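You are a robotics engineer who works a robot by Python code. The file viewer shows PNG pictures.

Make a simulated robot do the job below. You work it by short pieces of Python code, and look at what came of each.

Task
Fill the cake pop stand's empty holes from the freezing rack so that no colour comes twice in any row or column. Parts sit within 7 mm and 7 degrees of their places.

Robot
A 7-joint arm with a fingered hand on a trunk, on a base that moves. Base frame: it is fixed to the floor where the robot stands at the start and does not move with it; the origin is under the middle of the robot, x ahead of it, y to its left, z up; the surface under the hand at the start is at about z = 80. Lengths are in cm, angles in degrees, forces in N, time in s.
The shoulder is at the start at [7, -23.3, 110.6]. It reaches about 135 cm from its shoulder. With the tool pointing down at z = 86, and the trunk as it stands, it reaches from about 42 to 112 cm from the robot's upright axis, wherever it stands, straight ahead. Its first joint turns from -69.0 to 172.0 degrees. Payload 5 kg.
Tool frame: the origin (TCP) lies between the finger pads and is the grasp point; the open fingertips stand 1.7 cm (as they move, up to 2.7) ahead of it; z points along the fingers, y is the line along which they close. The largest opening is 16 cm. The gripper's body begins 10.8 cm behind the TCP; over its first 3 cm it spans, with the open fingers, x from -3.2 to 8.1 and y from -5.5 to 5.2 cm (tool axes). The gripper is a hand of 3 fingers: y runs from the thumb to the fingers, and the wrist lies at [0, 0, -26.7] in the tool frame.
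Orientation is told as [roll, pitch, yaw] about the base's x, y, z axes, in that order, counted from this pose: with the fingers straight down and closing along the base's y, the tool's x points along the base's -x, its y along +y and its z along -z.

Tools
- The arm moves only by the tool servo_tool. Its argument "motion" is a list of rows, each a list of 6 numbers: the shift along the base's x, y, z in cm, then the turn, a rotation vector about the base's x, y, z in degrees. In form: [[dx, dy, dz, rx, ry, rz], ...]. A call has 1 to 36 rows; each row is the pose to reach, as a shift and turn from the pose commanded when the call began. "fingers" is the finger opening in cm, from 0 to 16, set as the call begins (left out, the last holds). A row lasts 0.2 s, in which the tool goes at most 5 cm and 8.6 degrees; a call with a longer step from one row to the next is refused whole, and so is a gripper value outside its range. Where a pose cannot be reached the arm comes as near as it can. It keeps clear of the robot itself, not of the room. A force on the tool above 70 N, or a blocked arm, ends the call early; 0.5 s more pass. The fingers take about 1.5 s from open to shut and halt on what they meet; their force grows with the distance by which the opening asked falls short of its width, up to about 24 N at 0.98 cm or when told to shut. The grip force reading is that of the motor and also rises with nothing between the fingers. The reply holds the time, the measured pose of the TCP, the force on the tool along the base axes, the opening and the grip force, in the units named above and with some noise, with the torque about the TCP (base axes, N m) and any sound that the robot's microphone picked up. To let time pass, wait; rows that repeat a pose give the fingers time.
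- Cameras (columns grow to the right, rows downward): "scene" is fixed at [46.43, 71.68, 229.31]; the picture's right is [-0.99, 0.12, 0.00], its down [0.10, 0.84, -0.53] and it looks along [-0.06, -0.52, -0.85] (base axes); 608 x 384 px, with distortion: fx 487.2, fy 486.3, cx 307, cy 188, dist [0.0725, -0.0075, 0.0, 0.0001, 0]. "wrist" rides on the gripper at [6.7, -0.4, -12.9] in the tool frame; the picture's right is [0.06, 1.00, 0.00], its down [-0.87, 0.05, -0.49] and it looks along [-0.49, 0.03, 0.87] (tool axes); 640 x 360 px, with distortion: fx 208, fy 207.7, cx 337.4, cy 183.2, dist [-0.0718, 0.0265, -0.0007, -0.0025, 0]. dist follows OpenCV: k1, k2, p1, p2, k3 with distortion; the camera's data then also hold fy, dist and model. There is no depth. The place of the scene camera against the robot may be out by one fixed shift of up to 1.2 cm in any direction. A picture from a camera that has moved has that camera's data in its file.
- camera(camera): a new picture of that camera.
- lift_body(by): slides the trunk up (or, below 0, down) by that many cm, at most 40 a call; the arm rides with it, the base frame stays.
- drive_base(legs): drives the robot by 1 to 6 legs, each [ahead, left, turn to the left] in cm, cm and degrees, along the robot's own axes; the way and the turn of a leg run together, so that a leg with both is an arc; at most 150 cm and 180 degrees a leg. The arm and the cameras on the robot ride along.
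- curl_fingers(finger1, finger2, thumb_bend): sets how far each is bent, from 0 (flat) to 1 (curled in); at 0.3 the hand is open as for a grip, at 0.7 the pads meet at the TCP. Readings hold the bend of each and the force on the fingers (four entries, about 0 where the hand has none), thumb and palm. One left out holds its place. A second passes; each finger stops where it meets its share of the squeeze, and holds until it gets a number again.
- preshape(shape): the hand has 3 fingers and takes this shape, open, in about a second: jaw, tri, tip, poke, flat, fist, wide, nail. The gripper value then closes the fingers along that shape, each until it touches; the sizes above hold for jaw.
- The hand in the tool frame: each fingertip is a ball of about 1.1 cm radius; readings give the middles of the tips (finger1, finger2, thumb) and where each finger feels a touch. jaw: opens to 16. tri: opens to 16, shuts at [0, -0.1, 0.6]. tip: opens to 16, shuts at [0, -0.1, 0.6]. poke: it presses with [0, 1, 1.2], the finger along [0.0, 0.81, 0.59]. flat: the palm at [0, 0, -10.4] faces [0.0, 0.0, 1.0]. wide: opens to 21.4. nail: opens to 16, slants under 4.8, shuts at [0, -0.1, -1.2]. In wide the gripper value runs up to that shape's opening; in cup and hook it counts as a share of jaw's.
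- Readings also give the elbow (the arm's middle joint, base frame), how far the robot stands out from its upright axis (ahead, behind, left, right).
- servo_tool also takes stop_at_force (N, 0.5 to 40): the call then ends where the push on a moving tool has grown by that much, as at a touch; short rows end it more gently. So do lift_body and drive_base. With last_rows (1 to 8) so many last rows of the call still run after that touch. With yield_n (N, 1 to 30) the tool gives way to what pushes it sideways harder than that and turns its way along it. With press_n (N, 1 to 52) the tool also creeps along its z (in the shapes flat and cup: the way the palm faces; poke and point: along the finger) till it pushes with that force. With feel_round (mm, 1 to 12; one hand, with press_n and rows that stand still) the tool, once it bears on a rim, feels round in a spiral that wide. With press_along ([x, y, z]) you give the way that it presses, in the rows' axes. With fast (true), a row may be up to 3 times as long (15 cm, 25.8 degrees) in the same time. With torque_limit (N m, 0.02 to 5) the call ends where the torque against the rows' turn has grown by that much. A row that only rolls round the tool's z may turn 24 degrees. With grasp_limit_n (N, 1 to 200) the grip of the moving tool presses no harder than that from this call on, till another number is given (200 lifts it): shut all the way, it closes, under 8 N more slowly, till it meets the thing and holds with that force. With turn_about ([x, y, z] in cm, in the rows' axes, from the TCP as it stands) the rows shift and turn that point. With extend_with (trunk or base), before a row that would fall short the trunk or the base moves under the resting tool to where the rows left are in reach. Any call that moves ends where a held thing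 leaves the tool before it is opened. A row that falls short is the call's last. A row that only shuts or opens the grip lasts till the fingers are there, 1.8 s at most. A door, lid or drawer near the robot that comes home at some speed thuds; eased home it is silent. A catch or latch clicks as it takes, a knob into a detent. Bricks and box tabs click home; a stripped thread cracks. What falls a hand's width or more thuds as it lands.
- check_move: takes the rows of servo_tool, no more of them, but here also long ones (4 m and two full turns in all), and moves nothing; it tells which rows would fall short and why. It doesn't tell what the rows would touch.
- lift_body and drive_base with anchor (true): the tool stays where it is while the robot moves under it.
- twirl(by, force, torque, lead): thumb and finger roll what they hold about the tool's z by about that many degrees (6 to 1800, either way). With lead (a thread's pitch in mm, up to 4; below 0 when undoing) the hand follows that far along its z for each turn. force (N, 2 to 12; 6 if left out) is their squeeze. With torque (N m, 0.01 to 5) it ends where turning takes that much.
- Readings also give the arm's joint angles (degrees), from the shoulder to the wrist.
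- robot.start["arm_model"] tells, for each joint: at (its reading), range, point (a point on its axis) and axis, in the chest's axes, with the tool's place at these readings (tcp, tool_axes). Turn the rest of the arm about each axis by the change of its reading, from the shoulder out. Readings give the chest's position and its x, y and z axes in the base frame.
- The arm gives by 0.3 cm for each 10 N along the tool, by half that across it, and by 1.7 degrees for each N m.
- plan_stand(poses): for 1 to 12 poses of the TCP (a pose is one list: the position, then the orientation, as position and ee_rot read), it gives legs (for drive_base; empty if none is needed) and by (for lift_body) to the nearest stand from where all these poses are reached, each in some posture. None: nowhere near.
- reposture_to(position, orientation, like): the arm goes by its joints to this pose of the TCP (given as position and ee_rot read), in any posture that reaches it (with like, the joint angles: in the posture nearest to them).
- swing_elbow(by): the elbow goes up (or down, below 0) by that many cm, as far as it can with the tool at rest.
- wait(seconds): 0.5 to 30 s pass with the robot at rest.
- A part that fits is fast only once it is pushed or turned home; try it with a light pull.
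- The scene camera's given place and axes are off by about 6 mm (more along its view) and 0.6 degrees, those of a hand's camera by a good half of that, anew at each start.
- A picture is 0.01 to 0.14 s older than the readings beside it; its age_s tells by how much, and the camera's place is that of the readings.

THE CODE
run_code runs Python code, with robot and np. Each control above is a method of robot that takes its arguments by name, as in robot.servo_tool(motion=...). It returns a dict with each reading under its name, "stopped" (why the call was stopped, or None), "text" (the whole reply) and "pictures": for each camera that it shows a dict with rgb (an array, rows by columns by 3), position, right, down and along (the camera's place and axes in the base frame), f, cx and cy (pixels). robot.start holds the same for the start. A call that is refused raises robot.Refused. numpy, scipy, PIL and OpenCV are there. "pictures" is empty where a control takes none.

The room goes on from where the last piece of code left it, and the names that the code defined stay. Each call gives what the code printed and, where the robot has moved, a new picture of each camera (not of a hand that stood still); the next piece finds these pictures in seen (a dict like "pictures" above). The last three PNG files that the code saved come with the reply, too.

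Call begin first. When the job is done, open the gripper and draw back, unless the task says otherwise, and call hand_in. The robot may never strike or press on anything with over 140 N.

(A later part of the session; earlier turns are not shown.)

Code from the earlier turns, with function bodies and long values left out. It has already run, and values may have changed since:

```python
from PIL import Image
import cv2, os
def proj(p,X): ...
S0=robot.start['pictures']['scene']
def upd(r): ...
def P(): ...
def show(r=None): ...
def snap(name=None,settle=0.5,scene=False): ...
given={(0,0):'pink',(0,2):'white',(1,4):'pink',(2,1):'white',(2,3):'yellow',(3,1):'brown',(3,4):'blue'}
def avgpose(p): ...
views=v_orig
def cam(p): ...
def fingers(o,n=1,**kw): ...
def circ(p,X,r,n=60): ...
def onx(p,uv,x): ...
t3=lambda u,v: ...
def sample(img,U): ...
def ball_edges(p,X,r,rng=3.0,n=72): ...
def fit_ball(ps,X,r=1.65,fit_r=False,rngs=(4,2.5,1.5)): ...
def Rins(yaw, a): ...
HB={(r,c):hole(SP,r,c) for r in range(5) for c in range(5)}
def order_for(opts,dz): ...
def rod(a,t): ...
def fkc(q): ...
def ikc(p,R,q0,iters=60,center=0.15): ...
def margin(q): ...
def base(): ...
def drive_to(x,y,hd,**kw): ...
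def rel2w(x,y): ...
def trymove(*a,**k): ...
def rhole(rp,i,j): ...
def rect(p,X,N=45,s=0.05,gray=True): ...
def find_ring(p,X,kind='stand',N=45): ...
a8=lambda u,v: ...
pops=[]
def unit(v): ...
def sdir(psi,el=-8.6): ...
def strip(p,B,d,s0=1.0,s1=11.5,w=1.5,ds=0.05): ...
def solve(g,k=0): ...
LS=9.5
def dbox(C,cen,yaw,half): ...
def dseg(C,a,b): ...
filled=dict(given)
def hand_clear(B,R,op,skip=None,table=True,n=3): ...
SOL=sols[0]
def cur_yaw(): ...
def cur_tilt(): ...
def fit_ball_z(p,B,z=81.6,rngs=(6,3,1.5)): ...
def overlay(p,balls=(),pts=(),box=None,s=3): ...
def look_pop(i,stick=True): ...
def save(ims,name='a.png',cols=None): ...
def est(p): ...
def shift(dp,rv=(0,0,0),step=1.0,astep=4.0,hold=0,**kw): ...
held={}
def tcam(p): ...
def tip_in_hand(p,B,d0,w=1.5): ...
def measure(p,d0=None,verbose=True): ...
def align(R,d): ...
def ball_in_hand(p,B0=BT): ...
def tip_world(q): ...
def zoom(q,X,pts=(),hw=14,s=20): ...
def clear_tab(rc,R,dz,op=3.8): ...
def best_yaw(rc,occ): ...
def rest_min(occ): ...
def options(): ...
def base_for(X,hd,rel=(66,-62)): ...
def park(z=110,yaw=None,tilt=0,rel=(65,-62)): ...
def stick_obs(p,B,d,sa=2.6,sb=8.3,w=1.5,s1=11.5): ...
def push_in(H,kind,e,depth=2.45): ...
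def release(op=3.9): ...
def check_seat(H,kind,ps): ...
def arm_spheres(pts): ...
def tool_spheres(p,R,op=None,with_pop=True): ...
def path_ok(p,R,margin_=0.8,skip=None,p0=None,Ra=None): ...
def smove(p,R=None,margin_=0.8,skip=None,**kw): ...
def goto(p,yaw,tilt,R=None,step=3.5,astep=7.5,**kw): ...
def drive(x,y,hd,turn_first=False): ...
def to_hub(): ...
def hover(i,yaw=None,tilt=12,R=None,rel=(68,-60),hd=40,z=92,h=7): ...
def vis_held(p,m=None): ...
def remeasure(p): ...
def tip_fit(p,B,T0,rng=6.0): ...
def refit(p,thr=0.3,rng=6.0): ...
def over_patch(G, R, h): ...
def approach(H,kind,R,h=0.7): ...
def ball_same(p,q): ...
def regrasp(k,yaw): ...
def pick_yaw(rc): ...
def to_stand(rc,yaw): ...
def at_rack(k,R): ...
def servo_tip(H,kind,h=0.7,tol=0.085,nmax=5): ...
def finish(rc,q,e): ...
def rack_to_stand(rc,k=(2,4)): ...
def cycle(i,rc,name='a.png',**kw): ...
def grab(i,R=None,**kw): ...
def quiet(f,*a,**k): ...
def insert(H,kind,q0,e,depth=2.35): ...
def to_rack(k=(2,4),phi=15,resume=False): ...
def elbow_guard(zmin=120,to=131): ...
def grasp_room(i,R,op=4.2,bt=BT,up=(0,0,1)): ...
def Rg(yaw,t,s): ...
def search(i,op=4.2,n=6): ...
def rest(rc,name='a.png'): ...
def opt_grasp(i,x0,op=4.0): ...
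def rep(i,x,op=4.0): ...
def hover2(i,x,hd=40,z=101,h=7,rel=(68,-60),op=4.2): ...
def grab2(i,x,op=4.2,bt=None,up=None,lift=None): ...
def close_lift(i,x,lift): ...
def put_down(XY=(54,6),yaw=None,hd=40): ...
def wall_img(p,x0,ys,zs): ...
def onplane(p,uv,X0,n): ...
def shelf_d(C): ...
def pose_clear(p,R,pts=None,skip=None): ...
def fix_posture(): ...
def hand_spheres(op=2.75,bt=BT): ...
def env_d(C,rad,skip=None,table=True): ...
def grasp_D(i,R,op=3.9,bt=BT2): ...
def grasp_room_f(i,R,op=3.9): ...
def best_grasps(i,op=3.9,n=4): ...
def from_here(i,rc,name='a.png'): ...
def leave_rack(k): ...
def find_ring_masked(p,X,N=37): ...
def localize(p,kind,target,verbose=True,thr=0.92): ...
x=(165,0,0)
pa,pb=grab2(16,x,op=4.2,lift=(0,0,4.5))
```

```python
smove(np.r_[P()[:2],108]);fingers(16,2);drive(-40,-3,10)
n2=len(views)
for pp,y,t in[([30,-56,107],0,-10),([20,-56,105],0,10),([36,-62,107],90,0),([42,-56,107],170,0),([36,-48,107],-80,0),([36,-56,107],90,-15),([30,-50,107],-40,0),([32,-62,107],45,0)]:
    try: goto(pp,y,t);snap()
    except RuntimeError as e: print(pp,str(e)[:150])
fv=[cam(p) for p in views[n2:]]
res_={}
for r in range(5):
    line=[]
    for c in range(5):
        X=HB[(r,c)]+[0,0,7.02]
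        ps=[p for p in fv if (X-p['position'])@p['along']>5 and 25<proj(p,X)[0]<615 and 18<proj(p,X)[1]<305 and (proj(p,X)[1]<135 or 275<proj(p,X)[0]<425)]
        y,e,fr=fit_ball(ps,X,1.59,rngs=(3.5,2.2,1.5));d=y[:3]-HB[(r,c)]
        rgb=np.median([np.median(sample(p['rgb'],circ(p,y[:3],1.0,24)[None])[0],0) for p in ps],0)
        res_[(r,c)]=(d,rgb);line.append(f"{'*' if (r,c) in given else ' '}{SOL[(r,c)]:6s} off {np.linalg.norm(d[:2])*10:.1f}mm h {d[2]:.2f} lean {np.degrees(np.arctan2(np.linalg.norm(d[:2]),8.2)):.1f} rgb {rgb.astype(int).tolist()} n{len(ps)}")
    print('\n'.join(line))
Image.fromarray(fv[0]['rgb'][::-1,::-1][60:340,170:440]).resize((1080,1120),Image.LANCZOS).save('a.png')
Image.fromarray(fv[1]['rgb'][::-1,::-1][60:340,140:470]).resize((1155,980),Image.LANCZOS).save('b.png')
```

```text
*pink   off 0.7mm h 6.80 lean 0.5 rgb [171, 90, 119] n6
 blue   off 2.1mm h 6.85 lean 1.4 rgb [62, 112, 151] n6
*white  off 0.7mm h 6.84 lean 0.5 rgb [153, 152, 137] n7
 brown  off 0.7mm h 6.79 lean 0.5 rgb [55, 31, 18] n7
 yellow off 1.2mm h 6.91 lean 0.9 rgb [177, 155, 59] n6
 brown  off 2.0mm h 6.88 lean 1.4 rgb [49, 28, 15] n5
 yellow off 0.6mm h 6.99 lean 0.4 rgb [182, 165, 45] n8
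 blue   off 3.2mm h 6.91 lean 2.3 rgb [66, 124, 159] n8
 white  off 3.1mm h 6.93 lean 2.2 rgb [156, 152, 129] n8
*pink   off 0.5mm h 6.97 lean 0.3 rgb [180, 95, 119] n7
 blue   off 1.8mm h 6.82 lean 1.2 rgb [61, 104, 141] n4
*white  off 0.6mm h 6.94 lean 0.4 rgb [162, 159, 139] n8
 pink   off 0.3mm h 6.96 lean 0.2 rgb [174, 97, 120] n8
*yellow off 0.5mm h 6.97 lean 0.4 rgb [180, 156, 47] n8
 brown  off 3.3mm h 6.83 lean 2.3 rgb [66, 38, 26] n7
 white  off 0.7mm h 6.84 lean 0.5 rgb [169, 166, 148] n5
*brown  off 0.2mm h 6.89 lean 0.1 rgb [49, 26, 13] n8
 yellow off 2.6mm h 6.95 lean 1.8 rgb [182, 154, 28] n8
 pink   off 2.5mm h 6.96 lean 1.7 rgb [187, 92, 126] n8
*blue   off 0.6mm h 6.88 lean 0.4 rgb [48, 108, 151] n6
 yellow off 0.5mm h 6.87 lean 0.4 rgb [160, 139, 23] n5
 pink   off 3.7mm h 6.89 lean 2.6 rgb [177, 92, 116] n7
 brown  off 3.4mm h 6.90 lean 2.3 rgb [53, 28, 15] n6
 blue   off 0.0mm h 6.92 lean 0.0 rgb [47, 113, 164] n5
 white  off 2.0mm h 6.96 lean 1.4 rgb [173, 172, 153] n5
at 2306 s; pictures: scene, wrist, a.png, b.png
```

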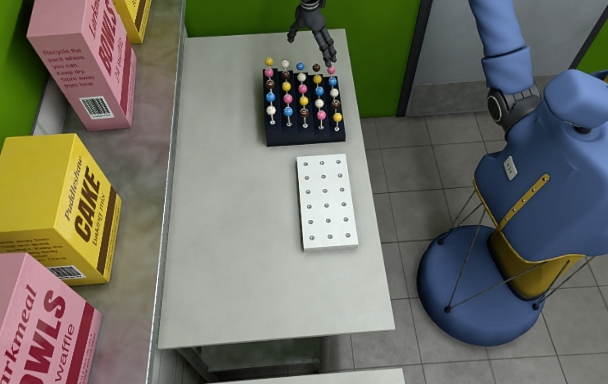

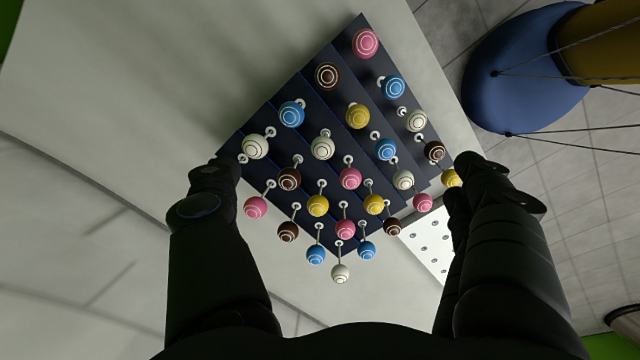

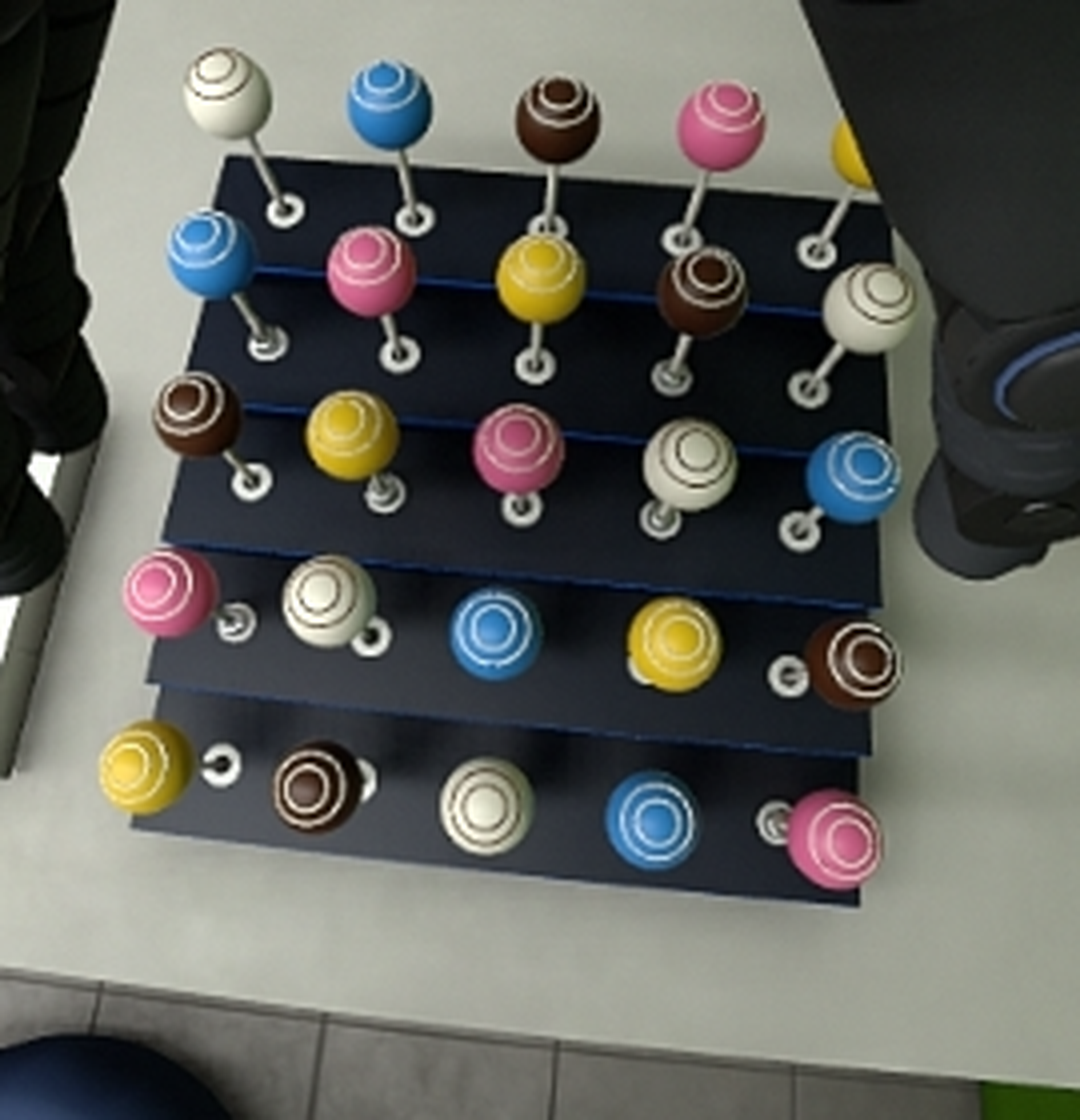

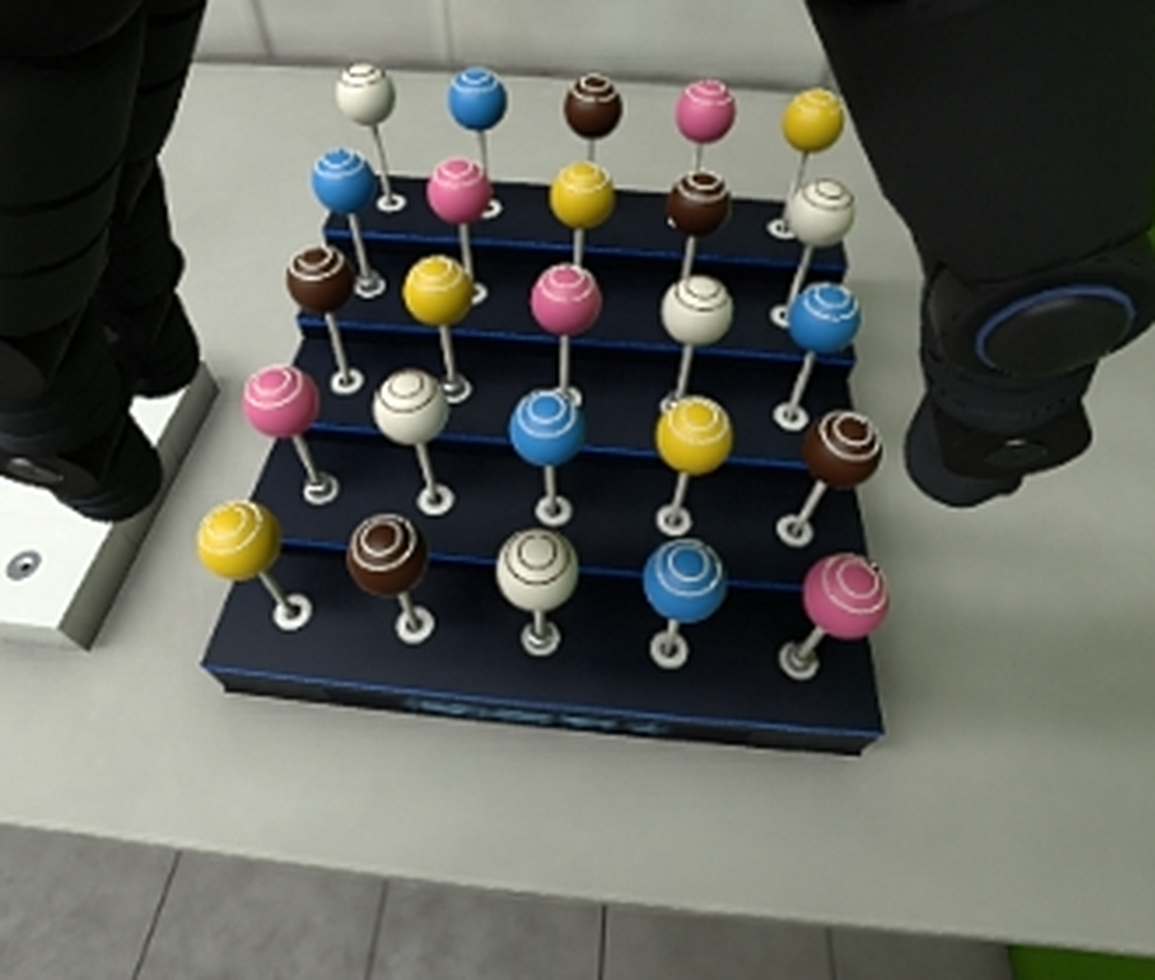

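```python
park(111,10,0);drive(-62,-3,10);upd(robot.wait(seconds=3));p=snap(scene=True);show()
print(all(len({filled[(r,c)] for c in range(5)})==5 and len({filled[(c,r)] for c in range(5)})==5 for r in range(5)),len(filled))
a=cv2.resize(S0['rgb'][45:260,245:385],None,fx=4,fy=4,interpolation=cv2.INTER_CUBIC);b=cv2.resize(p['scene']['rgb'][45:260,245:385],None,fx=4,fy=4,interpolation=cv2.INTER_CUBIC);save([a,b])
```

```text
t 2313.2 pos [12.68, -53.09, 111.04] rot [0.0, -0.1, 10.2] F [-0.5, -0.1, -0.4] open 15.87 ff 0.2 q [-13.6, 138.9, 8.2, 96.2, -71.7, 45.0, 23.1] elbow [-31.72, -58.74, 151.53] base [-62.05, -3.4, 9.4]
True 25
at 2313 s; pictures: scene, wrist, a.png
```

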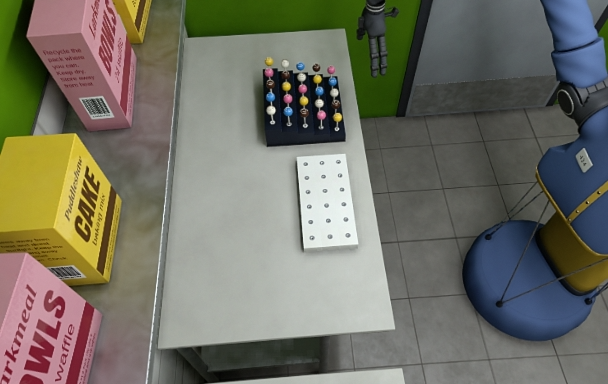

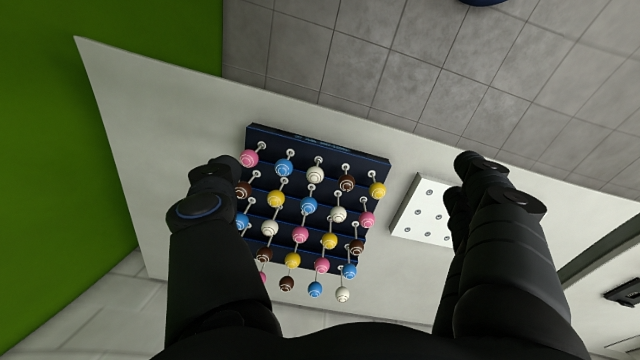

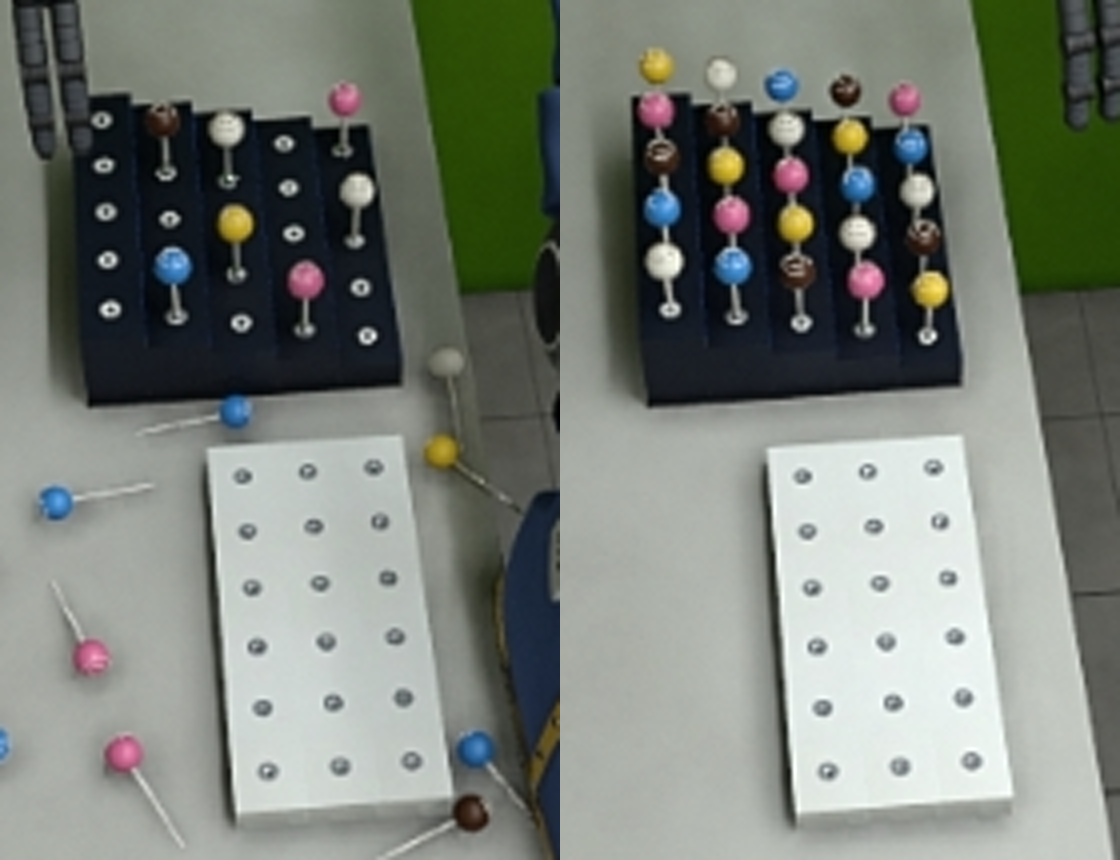

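Request:
hand_in()

```text
Handed in.
```

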